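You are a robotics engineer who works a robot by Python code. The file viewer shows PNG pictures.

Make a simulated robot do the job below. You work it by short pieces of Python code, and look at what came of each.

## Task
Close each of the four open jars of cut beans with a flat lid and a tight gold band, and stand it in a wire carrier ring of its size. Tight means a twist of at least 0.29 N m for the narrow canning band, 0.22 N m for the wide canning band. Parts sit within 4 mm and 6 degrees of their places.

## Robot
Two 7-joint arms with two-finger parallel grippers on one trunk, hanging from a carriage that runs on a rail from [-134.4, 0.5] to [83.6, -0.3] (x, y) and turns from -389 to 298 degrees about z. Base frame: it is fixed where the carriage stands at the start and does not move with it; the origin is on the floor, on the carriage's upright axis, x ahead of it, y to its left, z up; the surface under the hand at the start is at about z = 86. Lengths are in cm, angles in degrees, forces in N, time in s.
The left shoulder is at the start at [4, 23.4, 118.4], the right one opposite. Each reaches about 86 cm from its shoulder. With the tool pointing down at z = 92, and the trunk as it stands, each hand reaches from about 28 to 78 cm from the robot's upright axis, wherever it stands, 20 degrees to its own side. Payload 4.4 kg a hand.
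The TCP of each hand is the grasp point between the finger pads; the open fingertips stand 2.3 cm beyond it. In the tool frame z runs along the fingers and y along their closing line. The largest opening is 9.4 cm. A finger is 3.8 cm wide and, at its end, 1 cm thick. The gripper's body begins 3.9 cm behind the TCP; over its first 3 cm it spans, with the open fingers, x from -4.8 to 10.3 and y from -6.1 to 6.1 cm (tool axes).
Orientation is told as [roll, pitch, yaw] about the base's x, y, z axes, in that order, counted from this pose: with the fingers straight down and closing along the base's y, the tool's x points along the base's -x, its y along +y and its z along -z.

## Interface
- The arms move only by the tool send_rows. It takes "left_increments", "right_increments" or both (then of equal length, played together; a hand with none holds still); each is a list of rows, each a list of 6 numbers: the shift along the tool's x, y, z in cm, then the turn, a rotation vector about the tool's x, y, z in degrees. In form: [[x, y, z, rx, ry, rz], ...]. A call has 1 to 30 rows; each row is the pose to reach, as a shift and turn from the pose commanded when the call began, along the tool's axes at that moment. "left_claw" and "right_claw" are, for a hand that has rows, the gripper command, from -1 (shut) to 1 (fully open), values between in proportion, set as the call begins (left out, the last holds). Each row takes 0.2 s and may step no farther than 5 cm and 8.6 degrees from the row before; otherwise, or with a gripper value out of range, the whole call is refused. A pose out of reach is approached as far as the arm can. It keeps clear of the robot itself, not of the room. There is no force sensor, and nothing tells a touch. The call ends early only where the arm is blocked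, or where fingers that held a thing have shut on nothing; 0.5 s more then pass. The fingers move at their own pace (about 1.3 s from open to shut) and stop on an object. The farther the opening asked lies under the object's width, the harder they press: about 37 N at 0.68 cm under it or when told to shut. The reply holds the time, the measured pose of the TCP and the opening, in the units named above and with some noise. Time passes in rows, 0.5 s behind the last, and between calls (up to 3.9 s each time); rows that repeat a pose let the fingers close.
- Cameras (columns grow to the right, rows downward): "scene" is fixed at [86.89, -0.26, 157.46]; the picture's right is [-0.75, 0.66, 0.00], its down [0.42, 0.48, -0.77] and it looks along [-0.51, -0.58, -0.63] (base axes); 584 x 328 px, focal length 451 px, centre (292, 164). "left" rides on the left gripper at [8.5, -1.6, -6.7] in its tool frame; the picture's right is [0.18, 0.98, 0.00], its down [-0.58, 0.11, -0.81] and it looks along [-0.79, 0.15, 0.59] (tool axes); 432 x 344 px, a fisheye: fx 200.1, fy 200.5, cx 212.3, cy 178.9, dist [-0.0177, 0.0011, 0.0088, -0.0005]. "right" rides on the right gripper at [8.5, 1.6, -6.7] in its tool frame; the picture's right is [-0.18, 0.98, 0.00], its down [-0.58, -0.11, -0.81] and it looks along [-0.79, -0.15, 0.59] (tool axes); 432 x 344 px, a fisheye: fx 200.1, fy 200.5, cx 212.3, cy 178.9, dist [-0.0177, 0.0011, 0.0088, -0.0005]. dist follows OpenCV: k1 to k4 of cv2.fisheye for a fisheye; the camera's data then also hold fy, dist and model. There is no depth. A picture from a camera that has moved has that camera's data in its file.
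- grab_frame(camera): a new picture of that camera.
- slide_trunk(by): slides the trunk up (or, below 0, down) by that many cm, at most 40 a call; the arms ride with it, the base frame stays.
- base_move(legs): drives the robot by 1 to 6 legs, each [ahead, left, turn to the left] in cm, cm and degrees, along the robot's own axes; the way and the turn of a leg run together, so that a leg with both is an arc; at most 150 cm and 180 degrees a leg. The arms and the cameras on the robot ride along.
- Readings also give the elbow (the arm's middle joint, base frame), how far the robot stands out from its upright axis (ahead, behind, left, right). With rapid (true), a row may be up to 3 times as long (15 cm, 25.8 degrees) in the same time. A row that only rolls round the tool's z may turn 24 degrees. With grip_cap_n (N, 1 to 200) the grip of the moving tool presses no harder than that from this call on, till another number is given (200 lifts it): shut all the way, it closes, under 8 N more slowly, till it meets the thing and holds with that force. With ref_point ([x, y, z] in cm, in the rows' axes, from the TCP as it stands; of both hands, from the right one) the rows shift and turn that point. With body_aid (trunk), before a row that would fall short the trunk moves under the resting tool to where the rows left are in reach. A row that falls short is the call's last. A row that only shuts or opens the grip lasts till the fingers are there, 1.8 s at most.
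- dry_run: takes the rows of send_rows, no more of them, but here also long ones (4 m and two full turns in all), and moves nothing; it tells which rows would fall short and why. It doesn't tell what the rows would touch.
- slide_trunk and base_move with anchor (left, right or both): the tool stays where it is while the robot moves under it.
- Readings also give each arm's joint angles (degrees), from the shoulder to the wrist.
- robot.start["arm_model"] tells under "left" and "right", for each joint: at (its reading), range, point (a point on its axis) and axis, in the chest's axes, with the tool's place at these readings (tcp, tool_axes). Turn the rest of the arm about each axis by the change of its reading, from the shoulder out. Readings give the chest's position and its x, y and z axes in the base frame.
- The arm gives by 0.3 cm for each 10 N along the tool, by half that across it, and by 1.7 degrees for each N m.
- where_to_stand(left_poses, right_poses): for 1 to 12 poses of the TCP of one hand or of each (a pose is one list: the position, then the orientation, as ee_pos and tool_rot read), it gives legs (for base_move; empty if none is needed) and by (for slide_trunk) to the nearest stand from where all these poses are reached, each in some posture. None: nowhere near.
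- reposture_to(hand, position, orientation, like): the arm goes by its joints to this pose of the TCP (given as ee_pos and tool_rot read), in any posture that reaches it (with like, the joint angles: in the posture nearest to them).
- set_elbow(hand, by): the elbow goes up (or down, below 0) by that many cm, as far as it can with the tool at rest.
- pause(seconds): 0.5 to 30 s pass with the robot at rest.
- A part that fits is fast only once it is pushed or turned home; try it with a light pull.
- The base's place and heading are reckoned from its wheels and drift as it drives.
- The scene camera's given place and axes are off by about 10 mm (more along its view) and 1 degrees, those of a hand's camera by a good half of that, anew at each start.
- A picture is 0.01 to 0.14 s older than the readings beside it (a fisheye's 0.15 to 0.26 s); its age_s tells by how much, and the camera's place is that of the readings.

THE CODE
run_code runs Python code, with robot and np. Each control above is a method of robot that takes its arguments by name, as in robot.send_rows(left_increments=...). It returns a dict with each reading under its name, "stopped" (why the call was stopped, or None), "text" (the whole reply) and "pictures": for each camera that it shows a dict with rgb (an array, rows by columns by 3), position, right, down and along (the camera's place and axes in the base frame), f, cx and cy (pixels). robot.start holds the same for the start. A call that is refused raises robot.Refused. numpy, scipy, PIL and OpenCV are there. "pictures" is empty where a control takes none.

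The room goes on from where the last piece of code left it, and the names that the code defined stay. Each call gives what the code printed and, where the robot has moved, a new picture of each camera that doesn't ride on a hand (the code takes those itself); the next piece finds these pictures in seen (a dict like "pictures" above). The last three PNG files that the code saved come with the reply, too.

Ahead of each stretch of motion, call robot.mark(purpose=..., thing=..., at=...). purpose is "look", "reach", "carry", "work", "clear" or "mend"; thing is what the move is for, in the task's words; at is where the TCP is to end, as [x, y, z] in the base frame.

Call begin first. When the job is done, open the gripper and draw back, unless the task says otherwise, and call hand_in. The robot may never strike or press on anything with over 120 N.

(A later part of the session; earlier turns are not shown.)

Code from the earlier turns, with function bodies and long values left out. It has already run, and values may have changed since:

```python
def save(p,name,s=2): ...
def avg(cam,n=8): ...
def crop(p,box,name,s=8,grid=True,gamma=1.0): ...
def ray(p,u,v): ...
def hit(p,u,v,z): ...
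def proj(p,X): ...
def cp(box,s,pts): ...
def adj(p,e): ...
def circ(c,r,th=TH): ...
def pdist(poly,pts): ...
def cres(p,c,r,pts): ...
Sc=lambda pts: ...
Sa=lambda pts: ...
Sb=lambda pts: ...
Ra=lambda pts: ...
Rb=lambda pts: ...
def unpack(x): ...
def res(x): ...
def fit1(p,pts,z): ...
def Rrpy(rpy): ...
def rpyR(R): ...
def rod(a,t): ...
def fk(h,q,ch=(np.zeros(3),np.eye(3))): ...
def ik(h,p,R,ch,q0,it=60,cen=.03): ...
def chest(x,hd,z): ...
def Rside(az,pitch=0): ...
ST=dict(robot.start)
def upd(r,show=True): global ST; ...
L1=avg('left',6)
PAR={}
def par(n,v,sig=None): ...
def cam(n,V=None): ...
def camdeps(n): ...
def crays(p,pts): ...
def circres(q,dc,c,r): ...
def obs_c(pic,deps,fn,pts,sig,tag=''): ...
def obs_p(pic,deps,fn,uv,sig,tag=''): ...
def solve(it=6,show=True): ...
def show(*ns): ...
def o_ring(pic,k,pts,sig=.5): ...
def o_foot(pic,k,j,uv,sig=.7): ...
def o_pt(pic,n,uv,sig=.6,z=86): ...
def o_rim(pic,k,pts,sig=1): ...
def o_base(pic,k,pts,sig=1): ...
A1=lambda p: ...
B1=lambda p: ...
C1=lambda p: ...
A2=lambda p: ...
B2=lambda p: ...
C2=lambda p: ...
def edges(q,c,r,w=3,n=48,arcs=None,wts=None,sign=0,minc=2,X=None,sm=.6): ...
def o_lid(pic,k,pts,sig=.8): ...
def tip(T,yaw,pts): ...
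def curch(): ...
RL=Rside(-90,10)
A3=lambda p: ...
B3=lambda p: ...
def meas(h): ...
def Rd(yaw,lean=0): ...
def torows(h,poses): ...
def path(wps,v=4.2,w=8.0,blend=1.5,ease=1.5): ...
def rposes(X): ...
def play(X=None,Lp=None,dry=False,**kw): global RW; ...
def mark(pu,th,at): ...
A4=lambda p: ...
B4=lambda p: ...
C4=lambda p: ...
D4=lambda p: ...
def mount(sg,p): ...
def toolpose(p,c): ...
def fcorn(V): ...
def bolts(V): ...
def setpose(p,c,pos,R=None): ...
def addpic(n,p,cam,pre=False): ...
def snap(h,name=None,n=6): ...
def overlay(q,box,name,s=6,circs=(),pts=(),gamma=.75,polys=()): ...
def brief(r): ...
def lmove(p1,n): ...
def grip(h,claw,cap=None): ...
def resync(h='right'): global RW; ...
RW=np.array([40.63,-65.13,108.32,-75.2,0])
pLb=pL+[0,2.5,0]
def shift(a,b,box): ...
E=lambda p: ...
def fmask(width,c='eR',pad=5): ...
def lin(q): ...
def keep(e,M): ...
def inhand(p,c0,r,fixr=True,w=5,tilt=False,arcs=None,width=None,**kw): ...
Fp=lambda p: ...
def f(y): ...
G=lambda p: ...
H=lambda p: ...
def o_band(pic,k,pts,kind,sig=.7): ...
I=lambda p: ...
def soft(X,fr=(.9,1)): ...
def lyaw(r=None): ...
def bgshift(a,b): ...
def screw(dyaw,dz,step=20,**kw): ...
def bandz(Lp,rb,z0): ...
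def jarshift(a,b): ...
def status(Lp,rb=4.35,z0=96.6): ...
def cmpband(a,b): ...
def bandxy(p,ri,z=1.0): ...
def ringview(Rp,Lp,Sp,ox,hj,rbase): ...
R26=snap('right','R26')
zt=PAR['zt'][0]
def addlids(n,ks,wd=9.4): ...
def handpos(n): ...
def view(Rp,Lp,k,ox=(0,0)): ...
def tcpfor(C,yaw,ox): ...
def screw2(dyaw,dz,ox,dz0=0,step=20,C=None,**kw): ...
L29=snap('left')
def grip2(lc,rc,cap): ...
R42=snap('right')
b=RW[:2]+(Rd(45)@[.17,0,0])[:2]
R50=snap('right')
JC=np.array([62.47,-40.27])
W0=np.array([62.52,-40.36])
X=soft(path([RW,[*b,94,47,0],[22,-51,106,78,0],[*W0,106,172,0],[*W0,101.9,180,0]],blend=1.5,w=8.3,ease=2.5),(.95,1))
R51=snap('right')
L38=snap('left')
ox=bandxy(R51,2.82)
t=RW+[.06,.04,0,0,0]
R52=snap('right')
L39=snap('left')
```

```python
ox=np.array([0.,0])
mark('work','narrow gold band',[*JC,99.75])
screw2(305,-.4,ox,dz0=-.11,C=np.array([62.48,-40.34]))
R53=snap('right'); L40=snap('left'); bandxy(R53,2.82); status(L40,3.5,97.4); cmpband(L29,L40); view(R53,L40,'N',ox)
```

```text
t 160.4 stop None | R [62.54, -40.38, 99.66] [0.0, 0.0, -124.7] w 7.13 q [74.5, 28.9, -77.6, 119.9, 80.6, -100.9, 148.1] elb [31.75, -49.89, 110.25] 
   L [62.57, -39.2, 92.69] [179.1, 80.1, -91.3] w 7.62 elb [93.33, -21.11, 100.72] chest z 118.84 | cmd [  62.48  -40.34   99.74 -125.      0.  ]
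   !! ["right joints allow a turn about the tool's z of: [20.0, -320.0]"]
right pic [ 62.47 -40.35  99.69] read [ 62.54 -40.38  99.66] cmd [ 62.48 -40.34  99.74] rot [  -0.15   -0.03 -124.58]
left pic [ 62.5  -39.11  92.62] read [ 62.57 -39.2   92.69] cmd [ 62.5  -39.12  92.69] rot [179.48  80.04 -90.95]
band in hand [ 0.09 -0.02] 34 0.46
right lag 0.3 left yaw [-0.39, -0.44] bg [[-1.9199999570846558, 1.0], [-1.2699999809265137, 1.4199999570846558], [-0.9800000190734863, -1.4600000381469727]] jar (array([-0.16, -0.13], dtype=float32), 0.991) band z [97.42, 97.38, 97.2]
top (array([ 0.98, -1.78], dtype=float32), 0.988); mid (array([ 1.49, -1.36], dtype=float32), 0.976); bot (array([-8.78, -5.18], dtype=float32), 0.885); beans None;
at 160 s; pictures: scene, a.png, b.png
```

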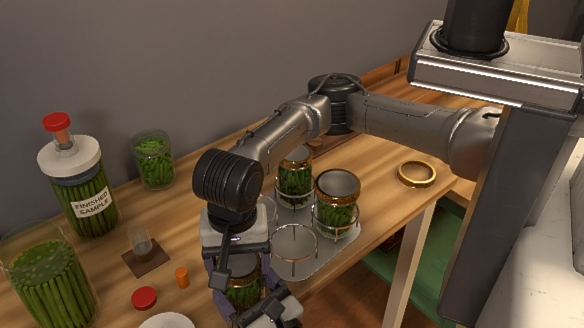

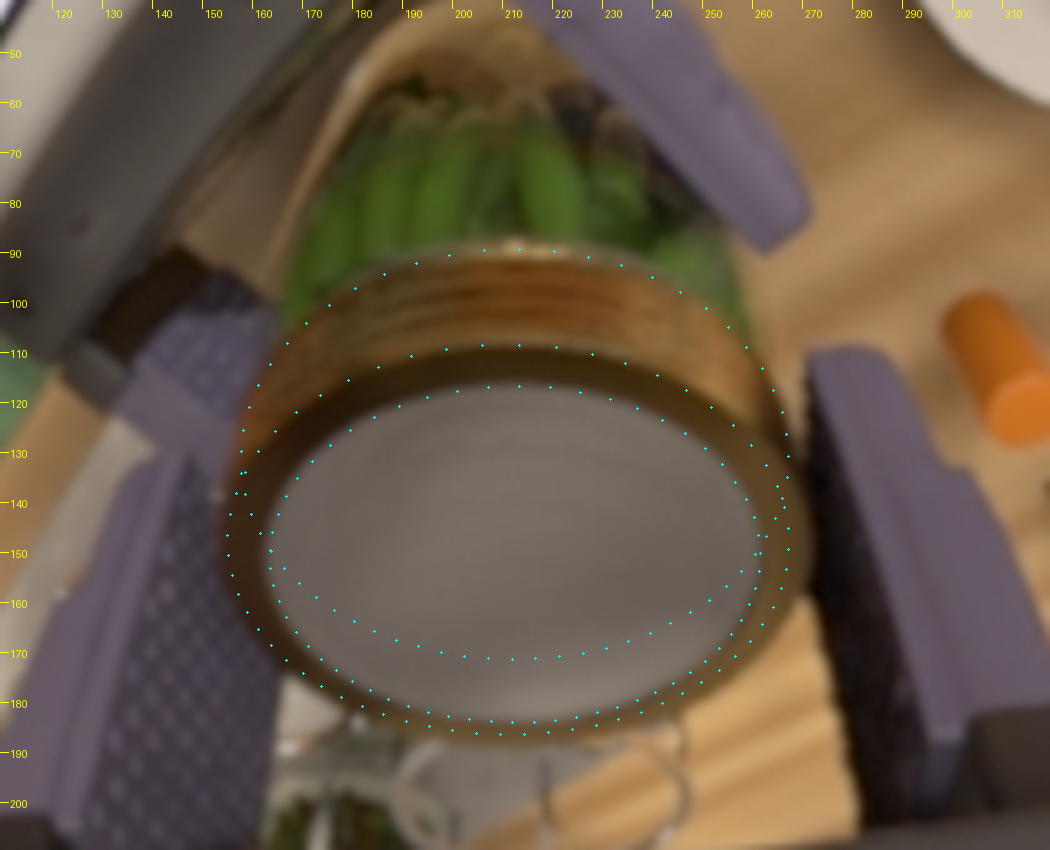

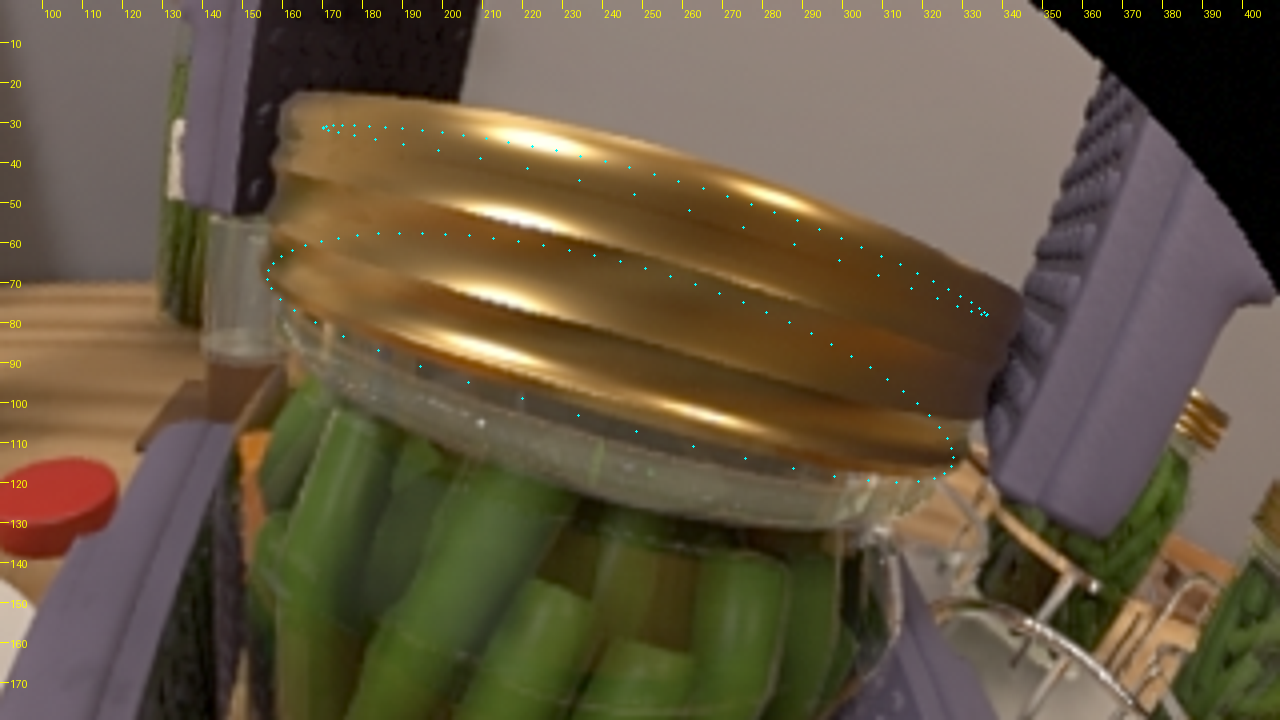

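```python
screw2(13,-.02,ox,step=4.5,right_claw=-1.0,grip_cap_n=31)
R54=snap('right'); L41=snap('left'); bandxy(R54,2.82); status(L41,3.5,97.4); cmpband(L40,L41); view(R54,L41,'N',ox)
```

```text
t 161.7 stop None | R [62.54, -40.3, 99.75] [-0.1, -0.2, -135.9] w 7.03 q [74.5, 28.8, -77.6, 120.1, 80.5, -100.9, 159.6] elb [32.17, -50.07, 110.43] 
   L [62.52, -39.02, 92.7] [179.6, 80.0, -92.4] w 7.62 elb [93.87, -20.95, 101.31] chest z 118.82 | cmd [  62.48  -40.34   99.72 -138.      0.  ]
   !! ["right joints allow a turn about the tool's z of: [10.0, -330.0]"]
right pic [ 62.5  -40.13  99.72] read [ 62.54 -40.3   99.75] cmd [ 62.48 -40.34  99.72] rot [  -0.03   -0.05 -135.9 ]
left pic [ 62.53 -39.07  92.59] read [ 62.52 -39.02  92.7 ] cmd [ 62.5  -39.12  92.69] rot [179.73  79.99 -92.24]
band in hand [ 0.03 -0.01] 34 0.39
right lag 2.1 left yaw [-1.99, -1.91] bg [[-5.5, 2.549999952316284], [-3.1700000762939453, 3.4700000286102295], [-3.569999933242798, -5.019999980926514]] jar (array([-0.14, -0.14], dtype=float32), 0.992) band z [97.4, 97.35, 97.14]
top (array([3.33, 1.01], dtype=float32), 0.958); mid (array([0.96, 0.33], dtype=float32), 0.996); bot (array([-0.02,  0.02], dtype=float32), 0.997); beans (array([ 0.01, -0.02], dtype=float32), 0.998);
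at 162 s; pictures: scene, a.png, b.png
```

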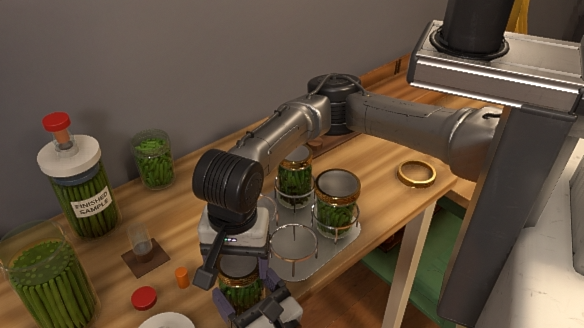

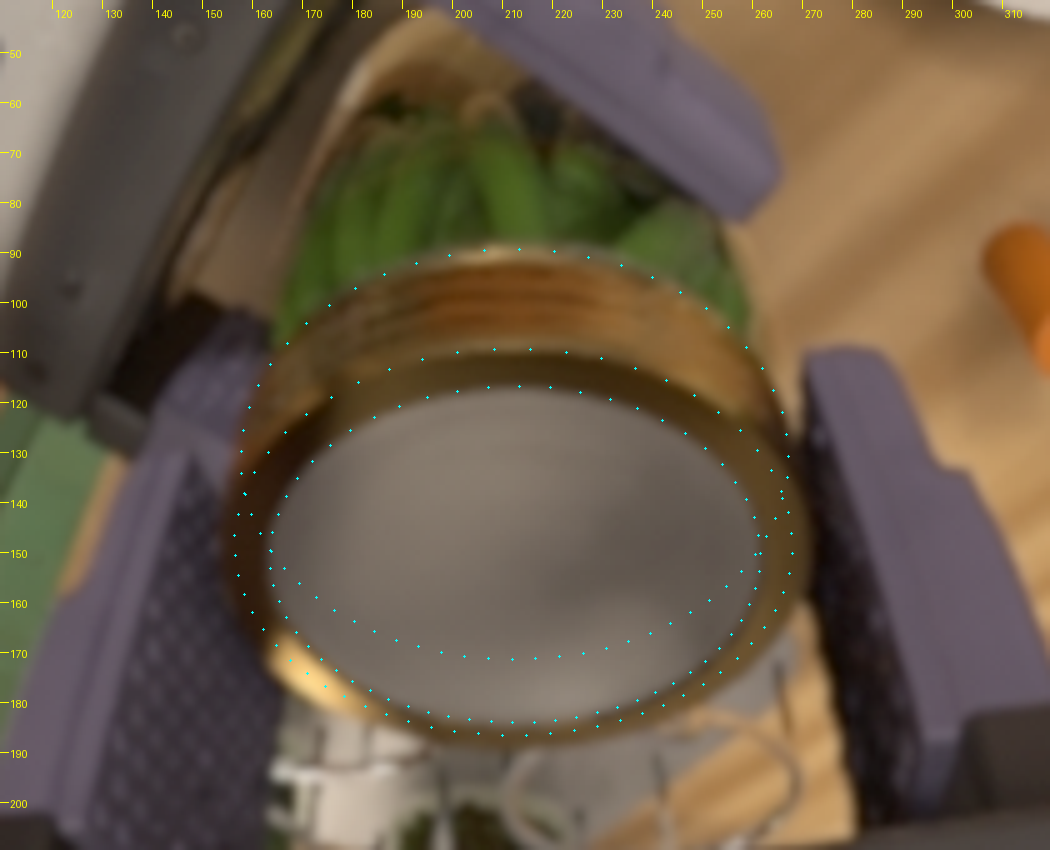

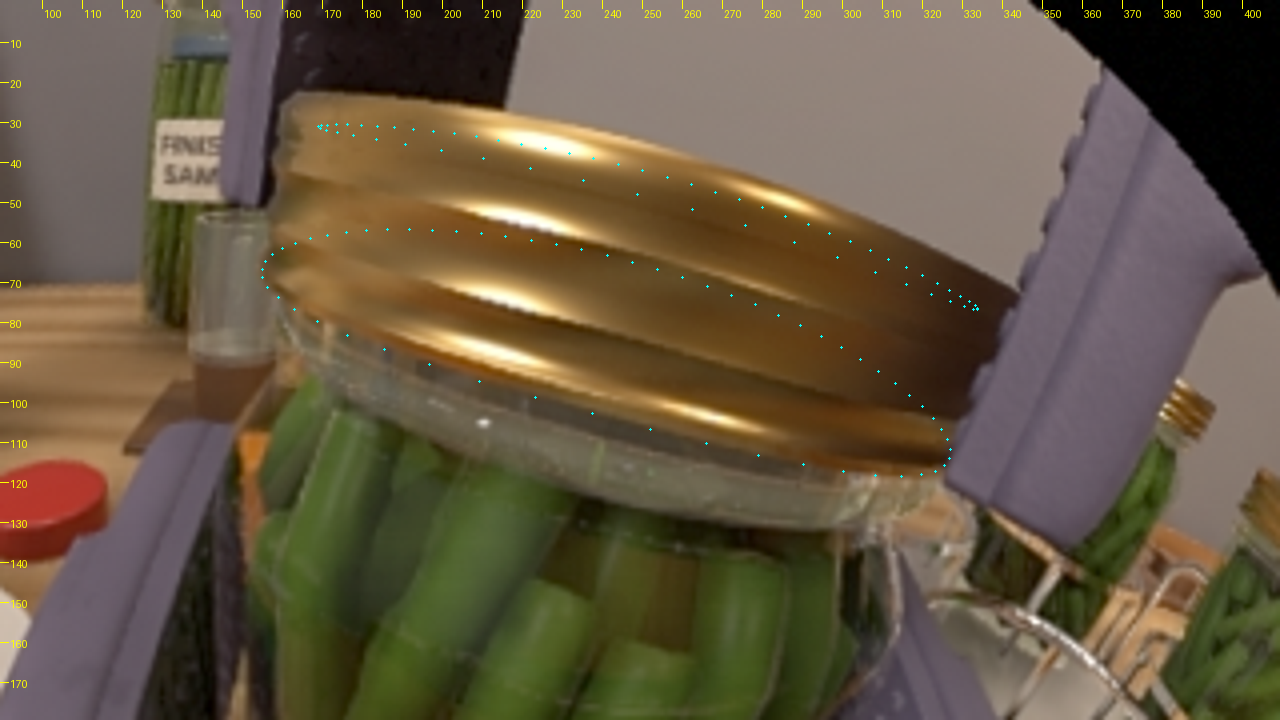

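```python
mark('clear','closed narrow jar',pLb)
grip2(1,-1,200)
R55=snap('right'); ox=bandxy(R55,2.82); zj=RW[2]
c=tcpfor(PAR['ringD']-[.08,.08],-125,ox); print(c)
mark('carry','closed narrow jar',[*c,zj+.25])
X=soft(path([RW,[*RW[:2],zj+9.9,-135,0],[*c,zj+9.9,-125,0],[*c,zj+6.2,-125,0]],v=3,blend=1.3,ease=2.5),(.95,1)); n=len(X)
Lp=lmove(pLb,6)+[(pLb,RL)]*(n-6)
play(X,Lp,dry=True); play(X,Lp)
R56=snap('right'); L42=snap('left'); S7=avg('scene',6); bandxy(R56,2.82); ringview(R56,L42,S7,ox,zj-86,3.7)
```

```text
t 162.7 stop None | R [62.71, -40.24, 99.65] [-0.1, 0.1, -138.1] w 7.06 q [74.4, 28.8, -77.4, 119.8, 80.5, -100.9, 161.4] elb [32.17, -50.07, 110.43] 
   L [62.61, -38.99, 92.62] [179.7, 80.2, -90.5] w 9.39 elb [93.08, -21.15, 100.78] chest z 118.82 | cmd [  62.48  -40.34   99.72 -138.      0.  ]
   !! ["right joints allow a turn about the tool's z of: [10.0, -330.0]"]
right pic [ 62.57 -40.37  99.68] read [ 62.71 -40.24  99.65] cmd [ 62.48 -40.34  99.72] rot [  -0.04    0.02 -138.02]
band in hand [ 0.04 -0.01] 34 0.4
[ 48.74522354 -42.64430648]
every row is in reach
t 165.8 stop None | R [48.9, -42.46, 105.98] [-0.1, -0.1, -125.2] w 7.06 q [86.4, 53.1, -79.3, 133.4, 93.9, -97.2, 140.3] elb [16.98, -48.08, 117.94] 
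   L [62.46, -36.55, 92.16] [179.7, 80.1, -90.4] w 9.39 elb [93.27, -20.18, 99.67] chest z 118.84 | cmd [  48.75  -42.64  105.92 -125.      0.  ]
   !! ["right joints allow a turn about the tool's z of: [30.0, -310.0]"]
right pic [ 48.82 -42.46 105.93] read [ 48.9  -42.46 105.98] cmd [ 48.75 -42.64 105.92] rot [  -0.24   -0.01 -125.11]
left pic [ 62.37 -36.42  92.13] read [ 62.46 -36.55  92.16] cmd [ 62.5  -36.62  92.09] rot [179.66  80.03 -90.26]
band in hand [ 0.03 -0.02] 34 0.45
at 166 s; pictures: scene, a.png, b.png, c.png
```

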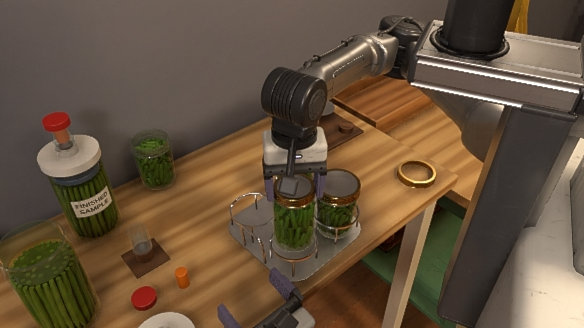

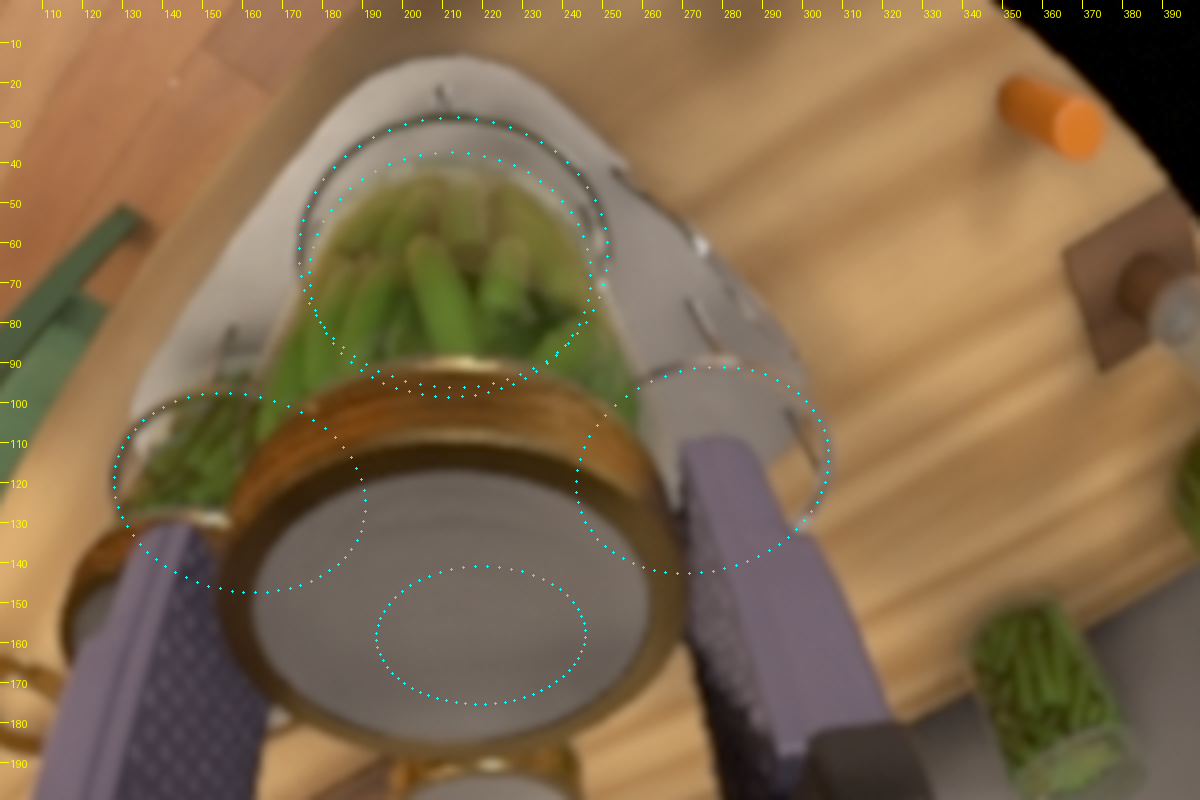

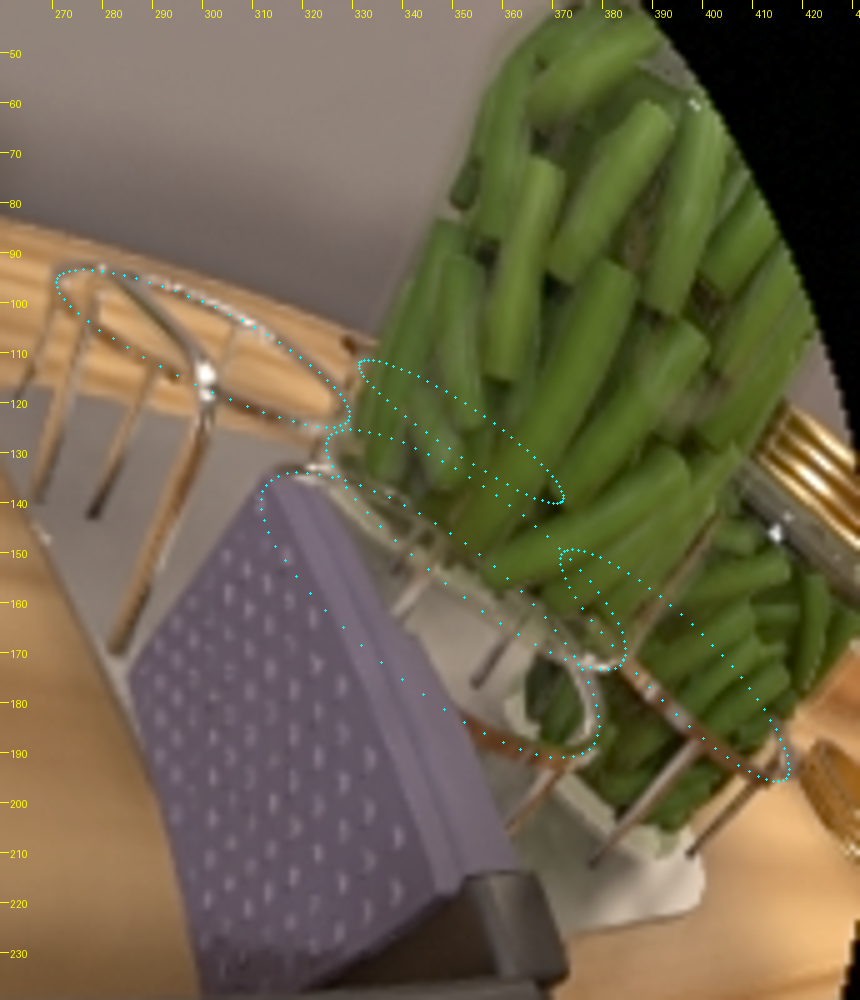

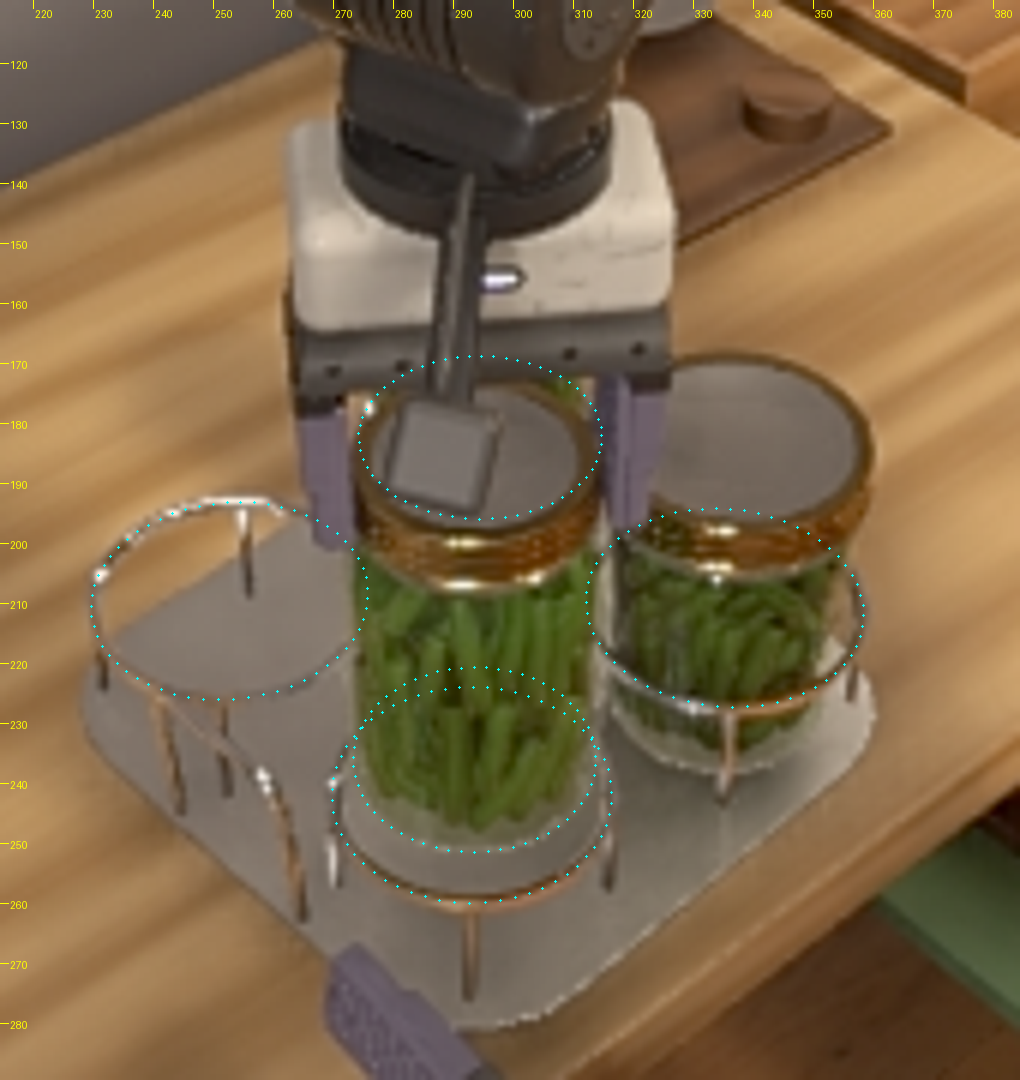

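```python
t=RW+[.03,-.03,0,0,0]; t[2]=zj+.2
play(np.array([t+[0,0,dz,0,0] for dz in (5.3,4.1,2.7,1.5,.7,.25,.05,0)]))
R57=snap('right'); L43=snap('left'); S8=avg('scene',6); bandxy(R57,2.82); ringview(R57,L43,S8,ox,zj-86,3.7)
jj=PAR['jar1'].copy(); j=jj-[.03,.05]
X=soft(path([RW,[*RW[:2],105.8,-120,0],[*j,105.5,-72,7],[*j,102.8,-70,7]],blend=1.5,ease=2.5),(.95,1)); play(np.r_[X,[[*j,99,-70,7],[*j,95.8,-70,7]]],dry=True)
print(ik('right',np.r_[j,95.8],Rd(-70,7),curch(),ST['right_joint angles']))
```

```text
t 167.6 stop None | R [49.04, -42.49, 100.05] [0.0, -0.2, -125.2] w 7.06 q [81.4, 53.4, -84.7, 133.6, 85.1, -92.4, 139.7] elb [16.55, -47.76, 115.03] 
   L [62.44, -36.59, 92.17] [179.7, 80.1, -90.4] w 9.39 elb [93.63, -20.34, 99.87] chest z 118.72 | cmd [  48.78  -42.67   99.92 -125.      0.  ]
   !! ["right joints allow a turn about the tool's z of: [30.0, -310.0]"]
right pic [ 48.79 -42.59 100.09] read [ 49.04 -42.49 100.05] cmd [ 48.78 -42.67  99.92] rot [  -0.11   -0.11 -125.16]
left pic [ 62.35 -36.47  92.13] read [ 62.44 -36.59  92.17] cmd [ 62.5  -36.62  92.09] rot [179.64  80.   -90.27]
band in hand [ 0.03 -0.02] 34 0.45
every row is in reach
(array([ 78.93110677,  15.4390691 , -64.60613611,  27.20729725,  63.60124167, -83.59558426,  14.13782545]), np.float64(2.161469372011222e-12), array([[ 38.658466  , -10.541832  , 118.7196    ],
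       [ 32.038417  , -13.594884  , 118.7196    ],
       [ 33.77527614, -24.50341513, 116.646848  ],
       [ 40.71064532, -49.71218806, 112.96438284],
       [ 44.18982225, -59.93939925, 111.7319024 ],
       [ 56.57690006, -78.28015845, 111.87870624],
       [ 56.80991177, -78.91079598, 106.41996933]]))
at 168 s; pictures: scene, a.png, b.png, c.png
```

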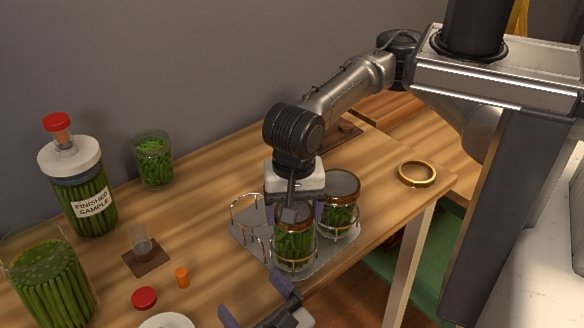

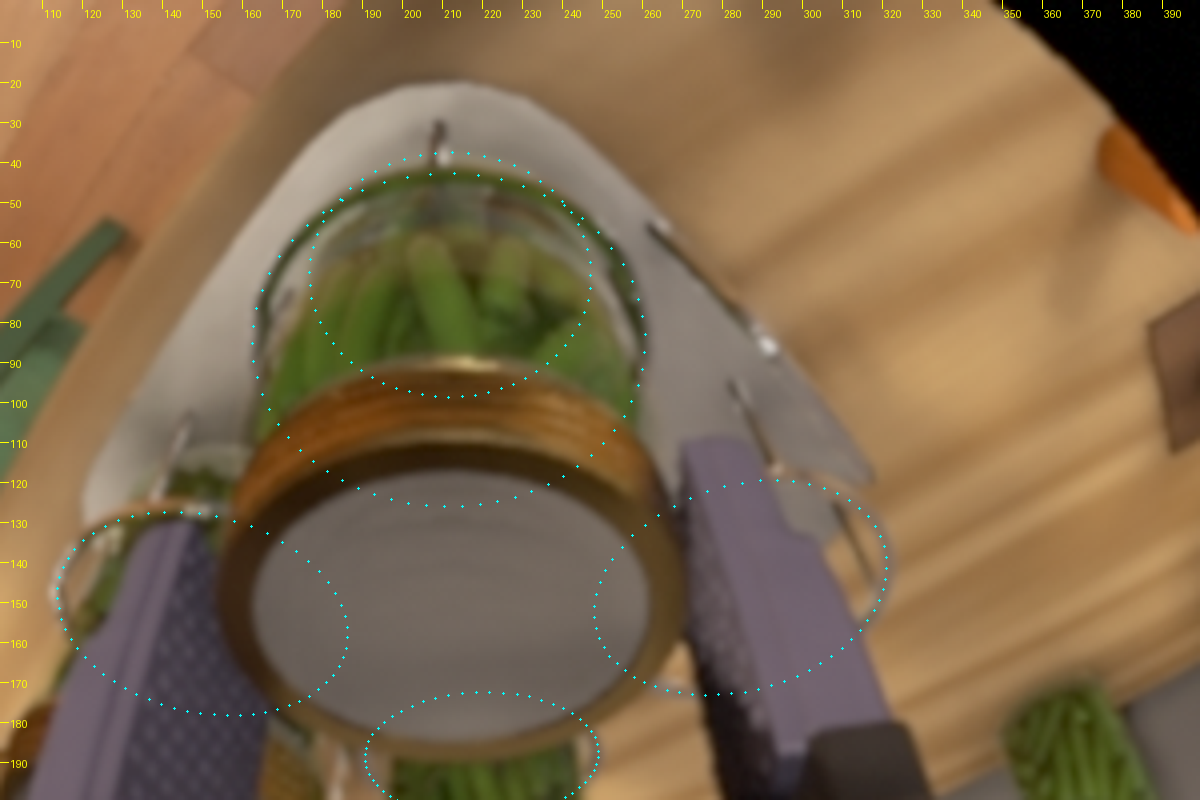

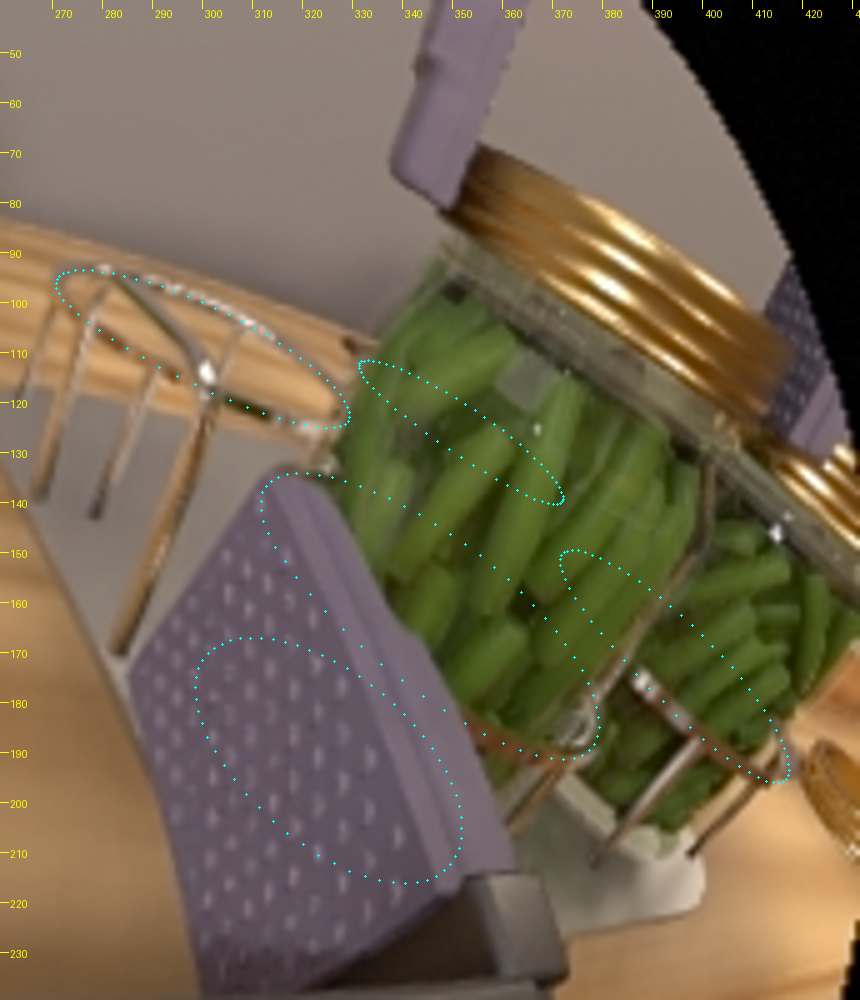

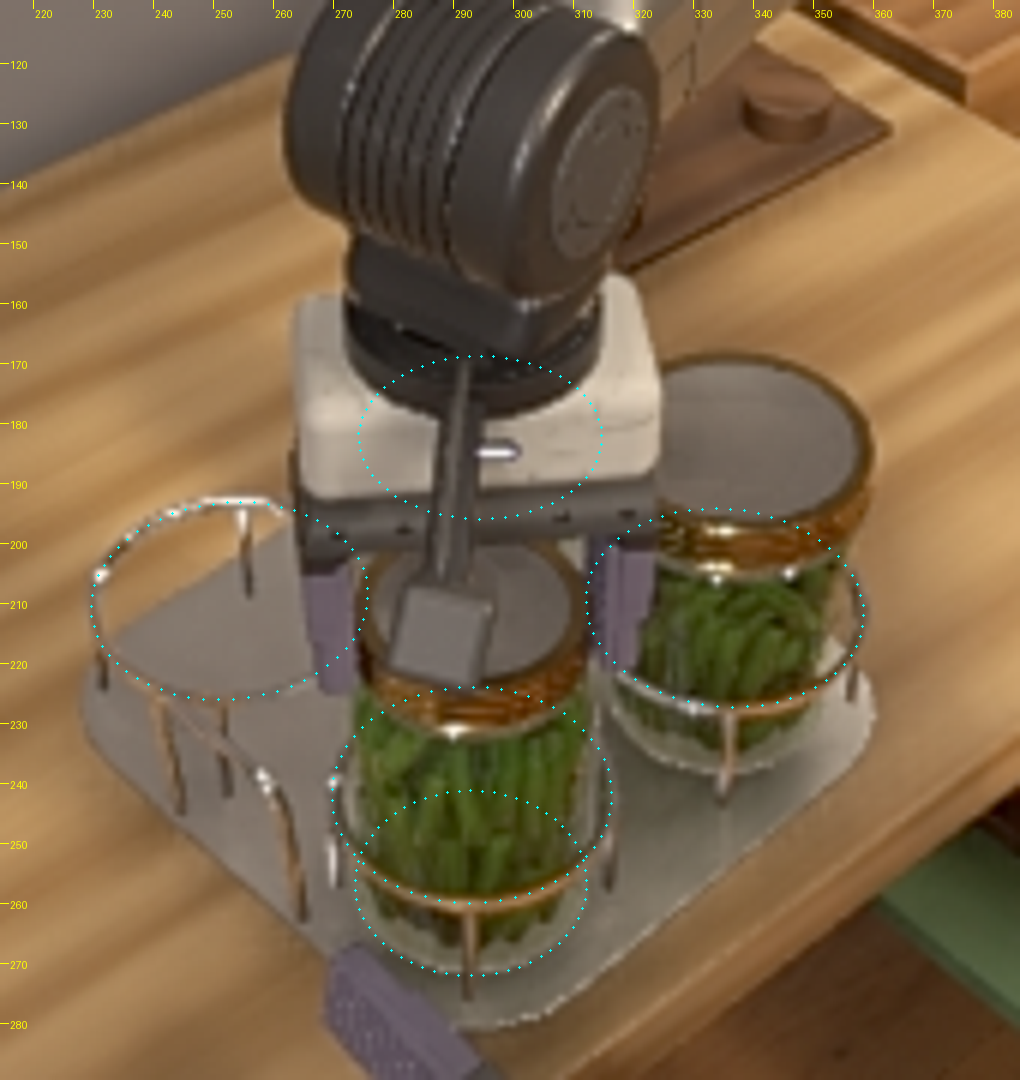

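```python
def tri(obs):
    A=np.zeros((3,3));b_=np.zeros(3)
    for q,uv in obs:
        d_=ray(q,*uv); P_=np.eye(3)-np.outer(d_,d_); A+=P_; b_+=P_@q['position']
    x=np.linalg.solve(A,b_); return x.round(2),[(proj(q,x)[0]-uv).round(1) for q,uv in obs]
print('tray',tri([(cam('S'),C2([(473,748)])[0]),(cam('R45'),cp((60,0),4,[(452,833)])[0]),(cam('R10'),cp((0,0),4,[(347,695)])[0]),(cam('R2'),B4([(530,1192)])[0])]))
print('table corner',tri([(cam('S'),C2([(408,752)])[0]),(cam('R45'),cp((60,0),4,[(512,848)])[0]),(cam('R2'),B4([(575,1205)])[0]),(cam('R1'),A1([(85,1077)])[0])]))
q=adj(R42,PAR['eR']); print([hit(q,*u,85.9).round(1) for u in cp((120,10),6,[(150,782),(400,818),(780,882),(990,925)])])
q=cam('R26'); print([hit(q,*u,85.9).round(1) for u in cp((120,10),7,[(30,715),(300,665),(1000,598),(1300,601)])])
crop(L1,(170,130,300,245),'a.png',8,gamma=.6); crop(R26,(0,60,432,220),'b.png',4,gamma=.7)
```

```text
tray (array([  0.72, -83.44,  85.39]), [array([0.3, 0.4]), array([ 0.2, -0.2]), array([0.2, 1.4]), array([-0. , -0.2])])
table corner (array([  3.28, -84.08,  86.04]), [array([0.8, 0.1]), array([0.9, 0.1]), array([0.6, 0.2]), array([-0.3,  0. ])])
[array([ 45.7, -84.2,  85.9]), array([ 53. , -84.2,  85.9]), array([ 64.6, -84.1,  85.9]), array([ 72.2, -84.2,  85.9])]
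[array([ 19.2, -84.3,  85.9]), array([ 25.7, -84.3,  85.9]), array([ 40. , -84.3,  85.9]), array([ 46.5, -84.3,  85.9])]
at 168 s; pictures: a.png, b.png
```

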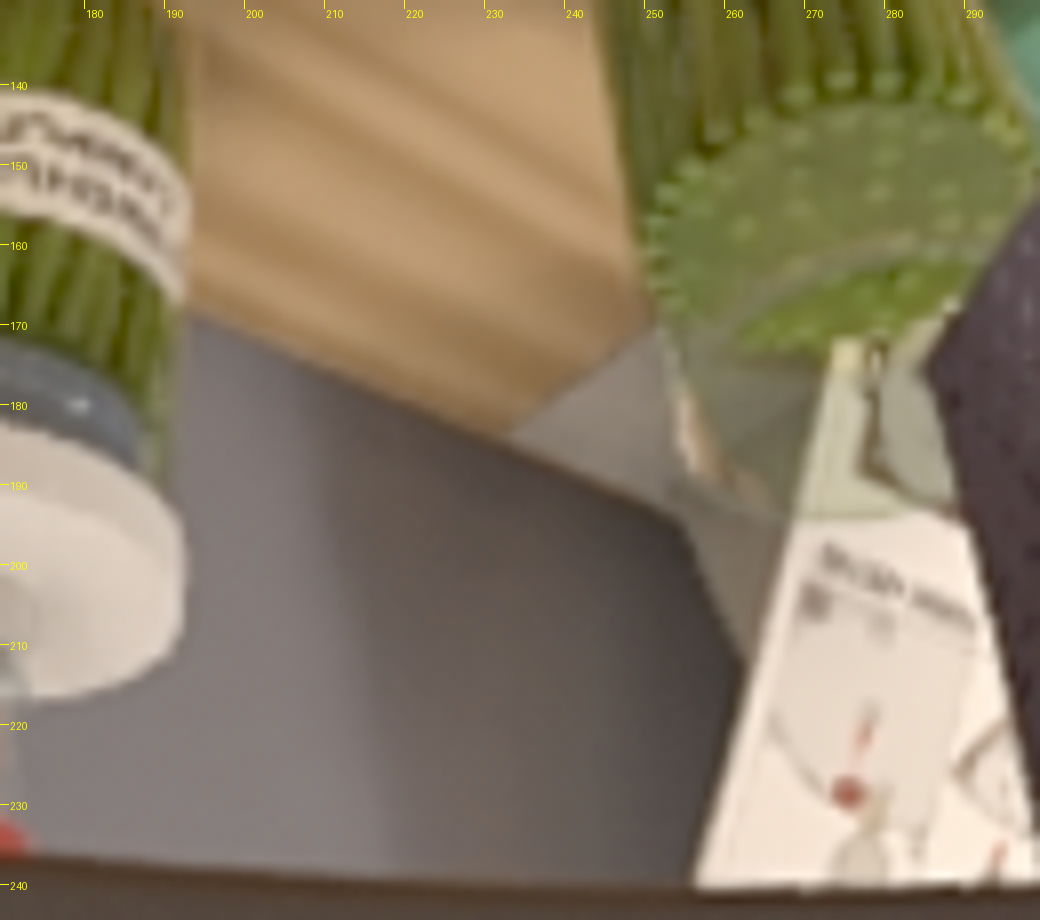

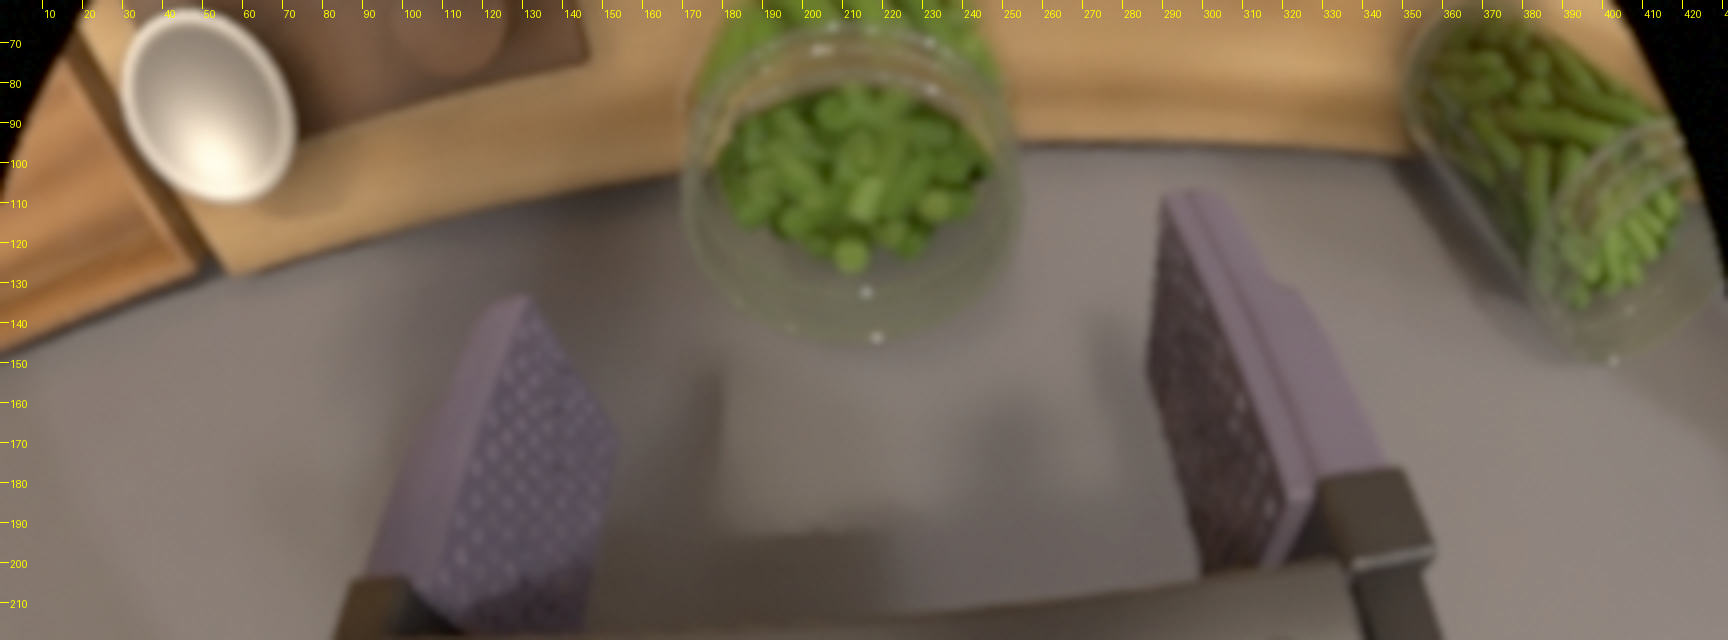

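```python
mark('clear','closed narrow jar',[*RW[:2],106])
grip('right',1)
mark('reach','open wide jar of cut beans',[*j,95.9])
X=soft(path([RW,[*RW[:2],105.8,-121,0],[j[0]-1,j[1]+6,105.8,-92,12],[*j,103,-90,12]],blend=1.5,ease=2.5),(.95,1)); play(np.r_[X,[[*j,99,-90,12],[*j,95.9,-90,12]]],dry=True); play(X)
R58=snap('right'); q=adj(R58,PAR['eR'])
overlay(q,(120,0,310,170),'a.png',7,[([*jj,97.62],4.03),([*jj,zt+.4],3.6)])
L44=snap('left'); overlay(adj(L44,PAR['eL']),(190,0,280,100),'b.png',9,[([*jj,97.62],4.03),([*jj,zt+.4],3.6)])
```

```text
t 168.3 stop None | R [48.88, -42.67, 99.76] [0.0, -0.2, -125.2] w 9.41 q [81.2, 53.5, -84.8, 133.5, 84.8, -92.3, 139.5] elb [16.81, -47.77, 114.93] 
   L [62.45, -36.59, 92.15] [179.6, 80.1, -90.3] w 9.39 elb [93.63, -20.34, 99.87] chest z 118.7 | cmd [  48.78  -42.67   99.92 -125.      0.  ]
   !! ["right joints allow a turn about the tool's z of: [30.0, -310.0]"]
every row is in reach
t 171.4 stop None | R [57.36, -80.02, 102.91] [-0.2, -11.7, -89.8] w 9.41 q [88.2, 21.2, -84.6, 39.6, 77.1, -83.3, 43.2] elb [37.39, -50.98, 117.96] 
   L [62.45, -36.6, 92.17] [179.6, 80.0, -90.3] w 9.39 elb [93.56, -20.03, 99.45] chest z 118.88 | cmd [ 57.25 -80.14 103.   -90.    12.  ]
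   !! ["right joints allow a turn about the tool's z of: [130.0, -210.0]"]
right pic [ 57.13 -80.06 102.93] read [ 57.36 -80.02 102.91] cmd [ 57.25 -80.14 103.  ] rot [ -0.25 -11.73 -89.75]
left pic [ 62.36 -36.48  92.14] read [ 62.45 -36.6   92.17] cmd [ 62.5  -36.62  92.09] rot [179.64  80.   -90.27]
at 171 s; pictures: scene, a.png, b.png
```

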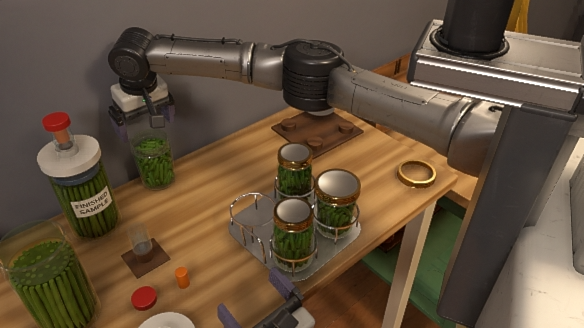

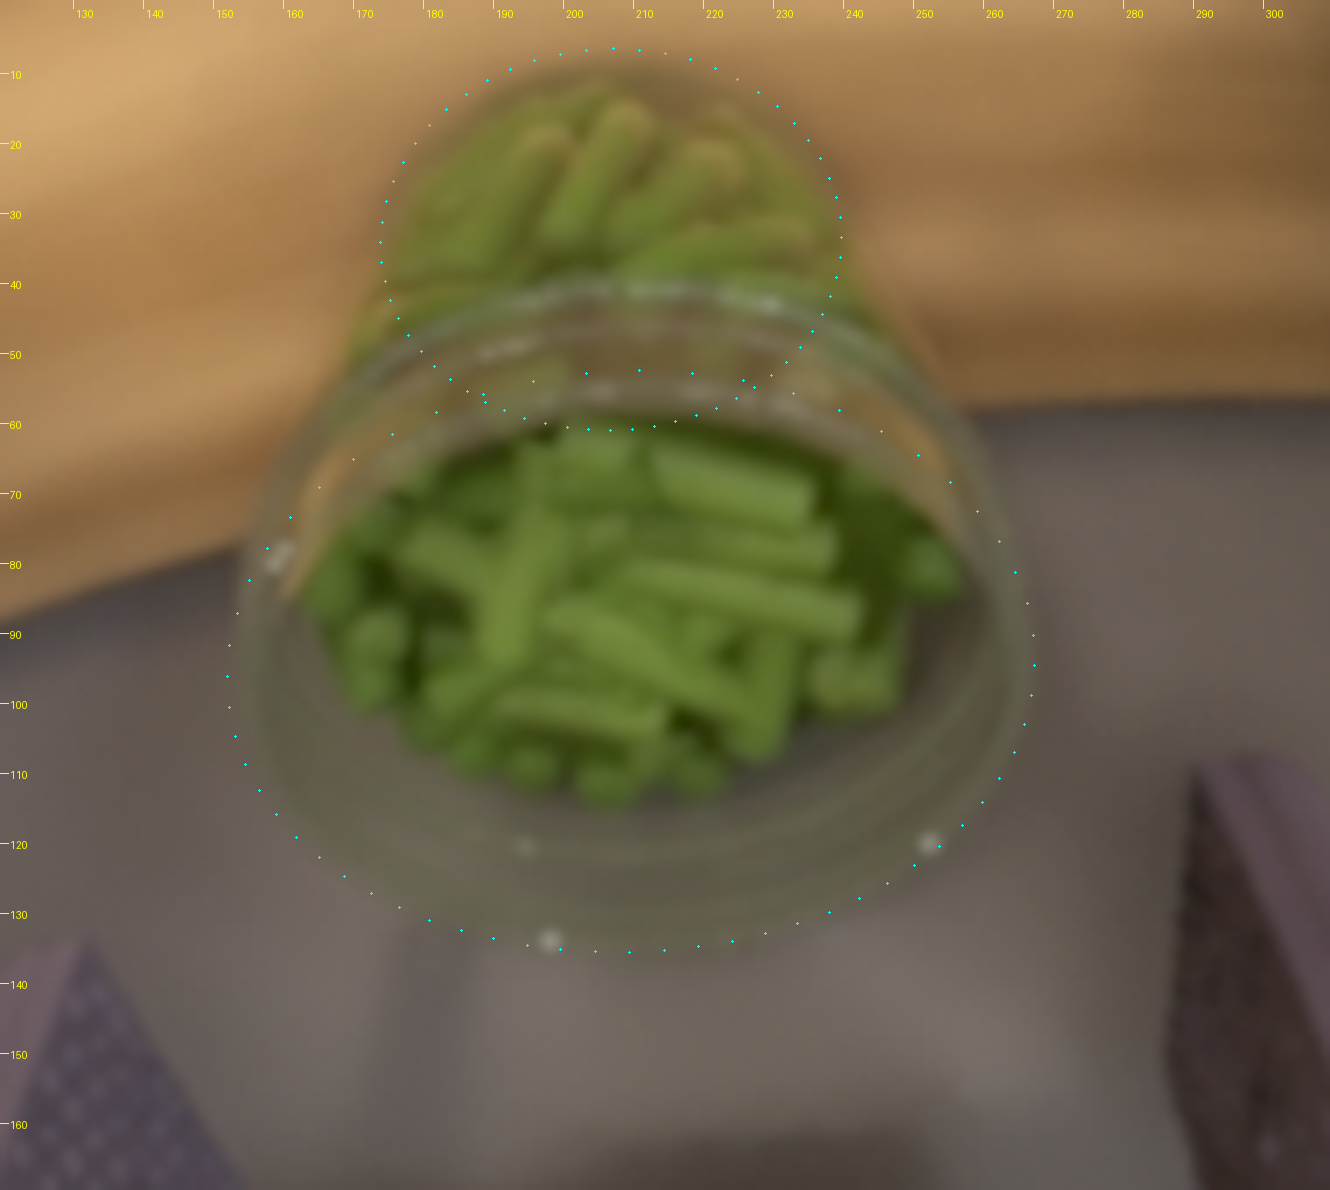

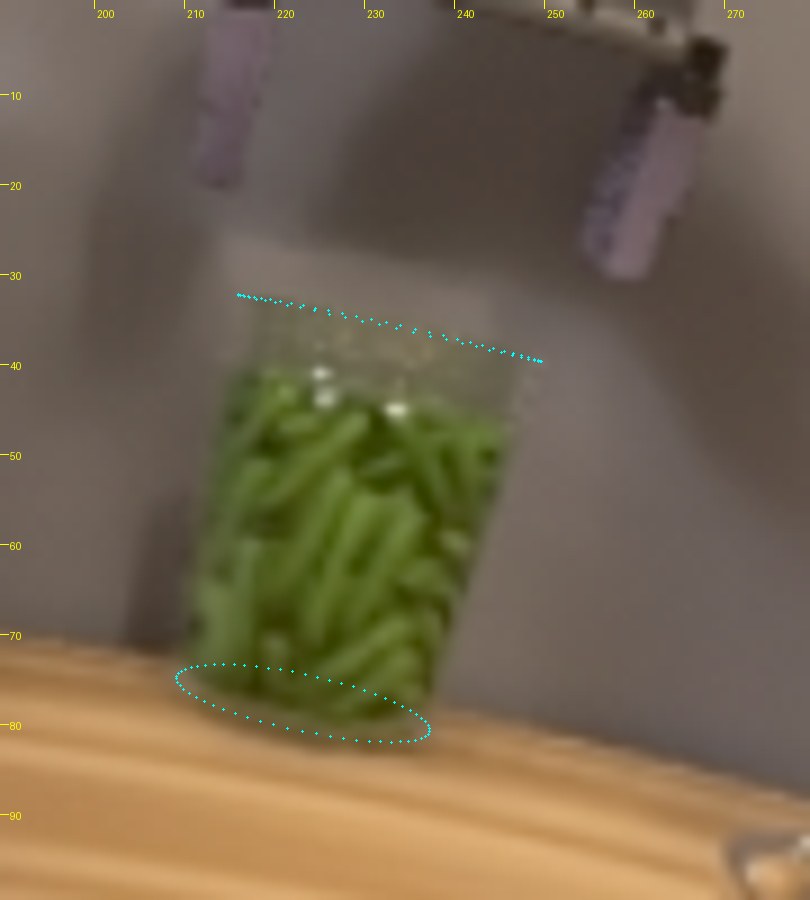

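```python
jj=np.array([57.31,-80.2])
play(path([RW,[*j,95.9,-90,12]],v=2.3))
grip('right',-1,200)
R59=snap('right'); overlay(adj(R59,PAR['eR']),(100,0,330,230),'a.png',5,[([*jj,97.62],4.03),([*jj,zt+.4],3.6)])
```

```text
t 172.7 stop None | R [57.29, -79.97, 95.74] [-0.4, -11.8, -90.0] w 9.41 q [82.1, 20.1, -83.9, 37.2, 74.6, -77.5, 42.8] elb [37.76, -50.13, 114.17] 
   L [62.45, -36.6, 92.17] [179.6, 80.0, -90.3] w 9.39 elb [93.56, -20.03, 99.45] chest z 118.88 | cmd [ 57.25 -80.14  95.9  -90.    12.  ]
   !! ["right joints allow a turn about the tool's z of: [130.0, -210.0]"]
t 173.9 stop None | R [57.38, -80.19, 95.93] [0.0, -12.0, -89.9] w 8.29 q [82.1, 20.2, -83.8, 37.4, 74.5, -77.3, 42.9] elb [37.66, -50.49, 114.23] 
   L [62.45, -36.6, 92.17] [179.6, 80.1, -90.4] w 9.39 elb [93.56, -20.03, 99.45] chest z 118.88 | cmd [ 57.25 -80.14  95.9  -90.    12.  ]
   !! ["right joints allow a turn about the tool's z of: [130.0, -210.0]"]
right pic [ 57.15 -80.08  95.82] read [ 57.38 -80.19  95.93] cmd [ 57.25 -80.14  95.9 ] rot [ -0.07 -12.09 -89.91]
at 174 s; pictures: scene, a.png
```

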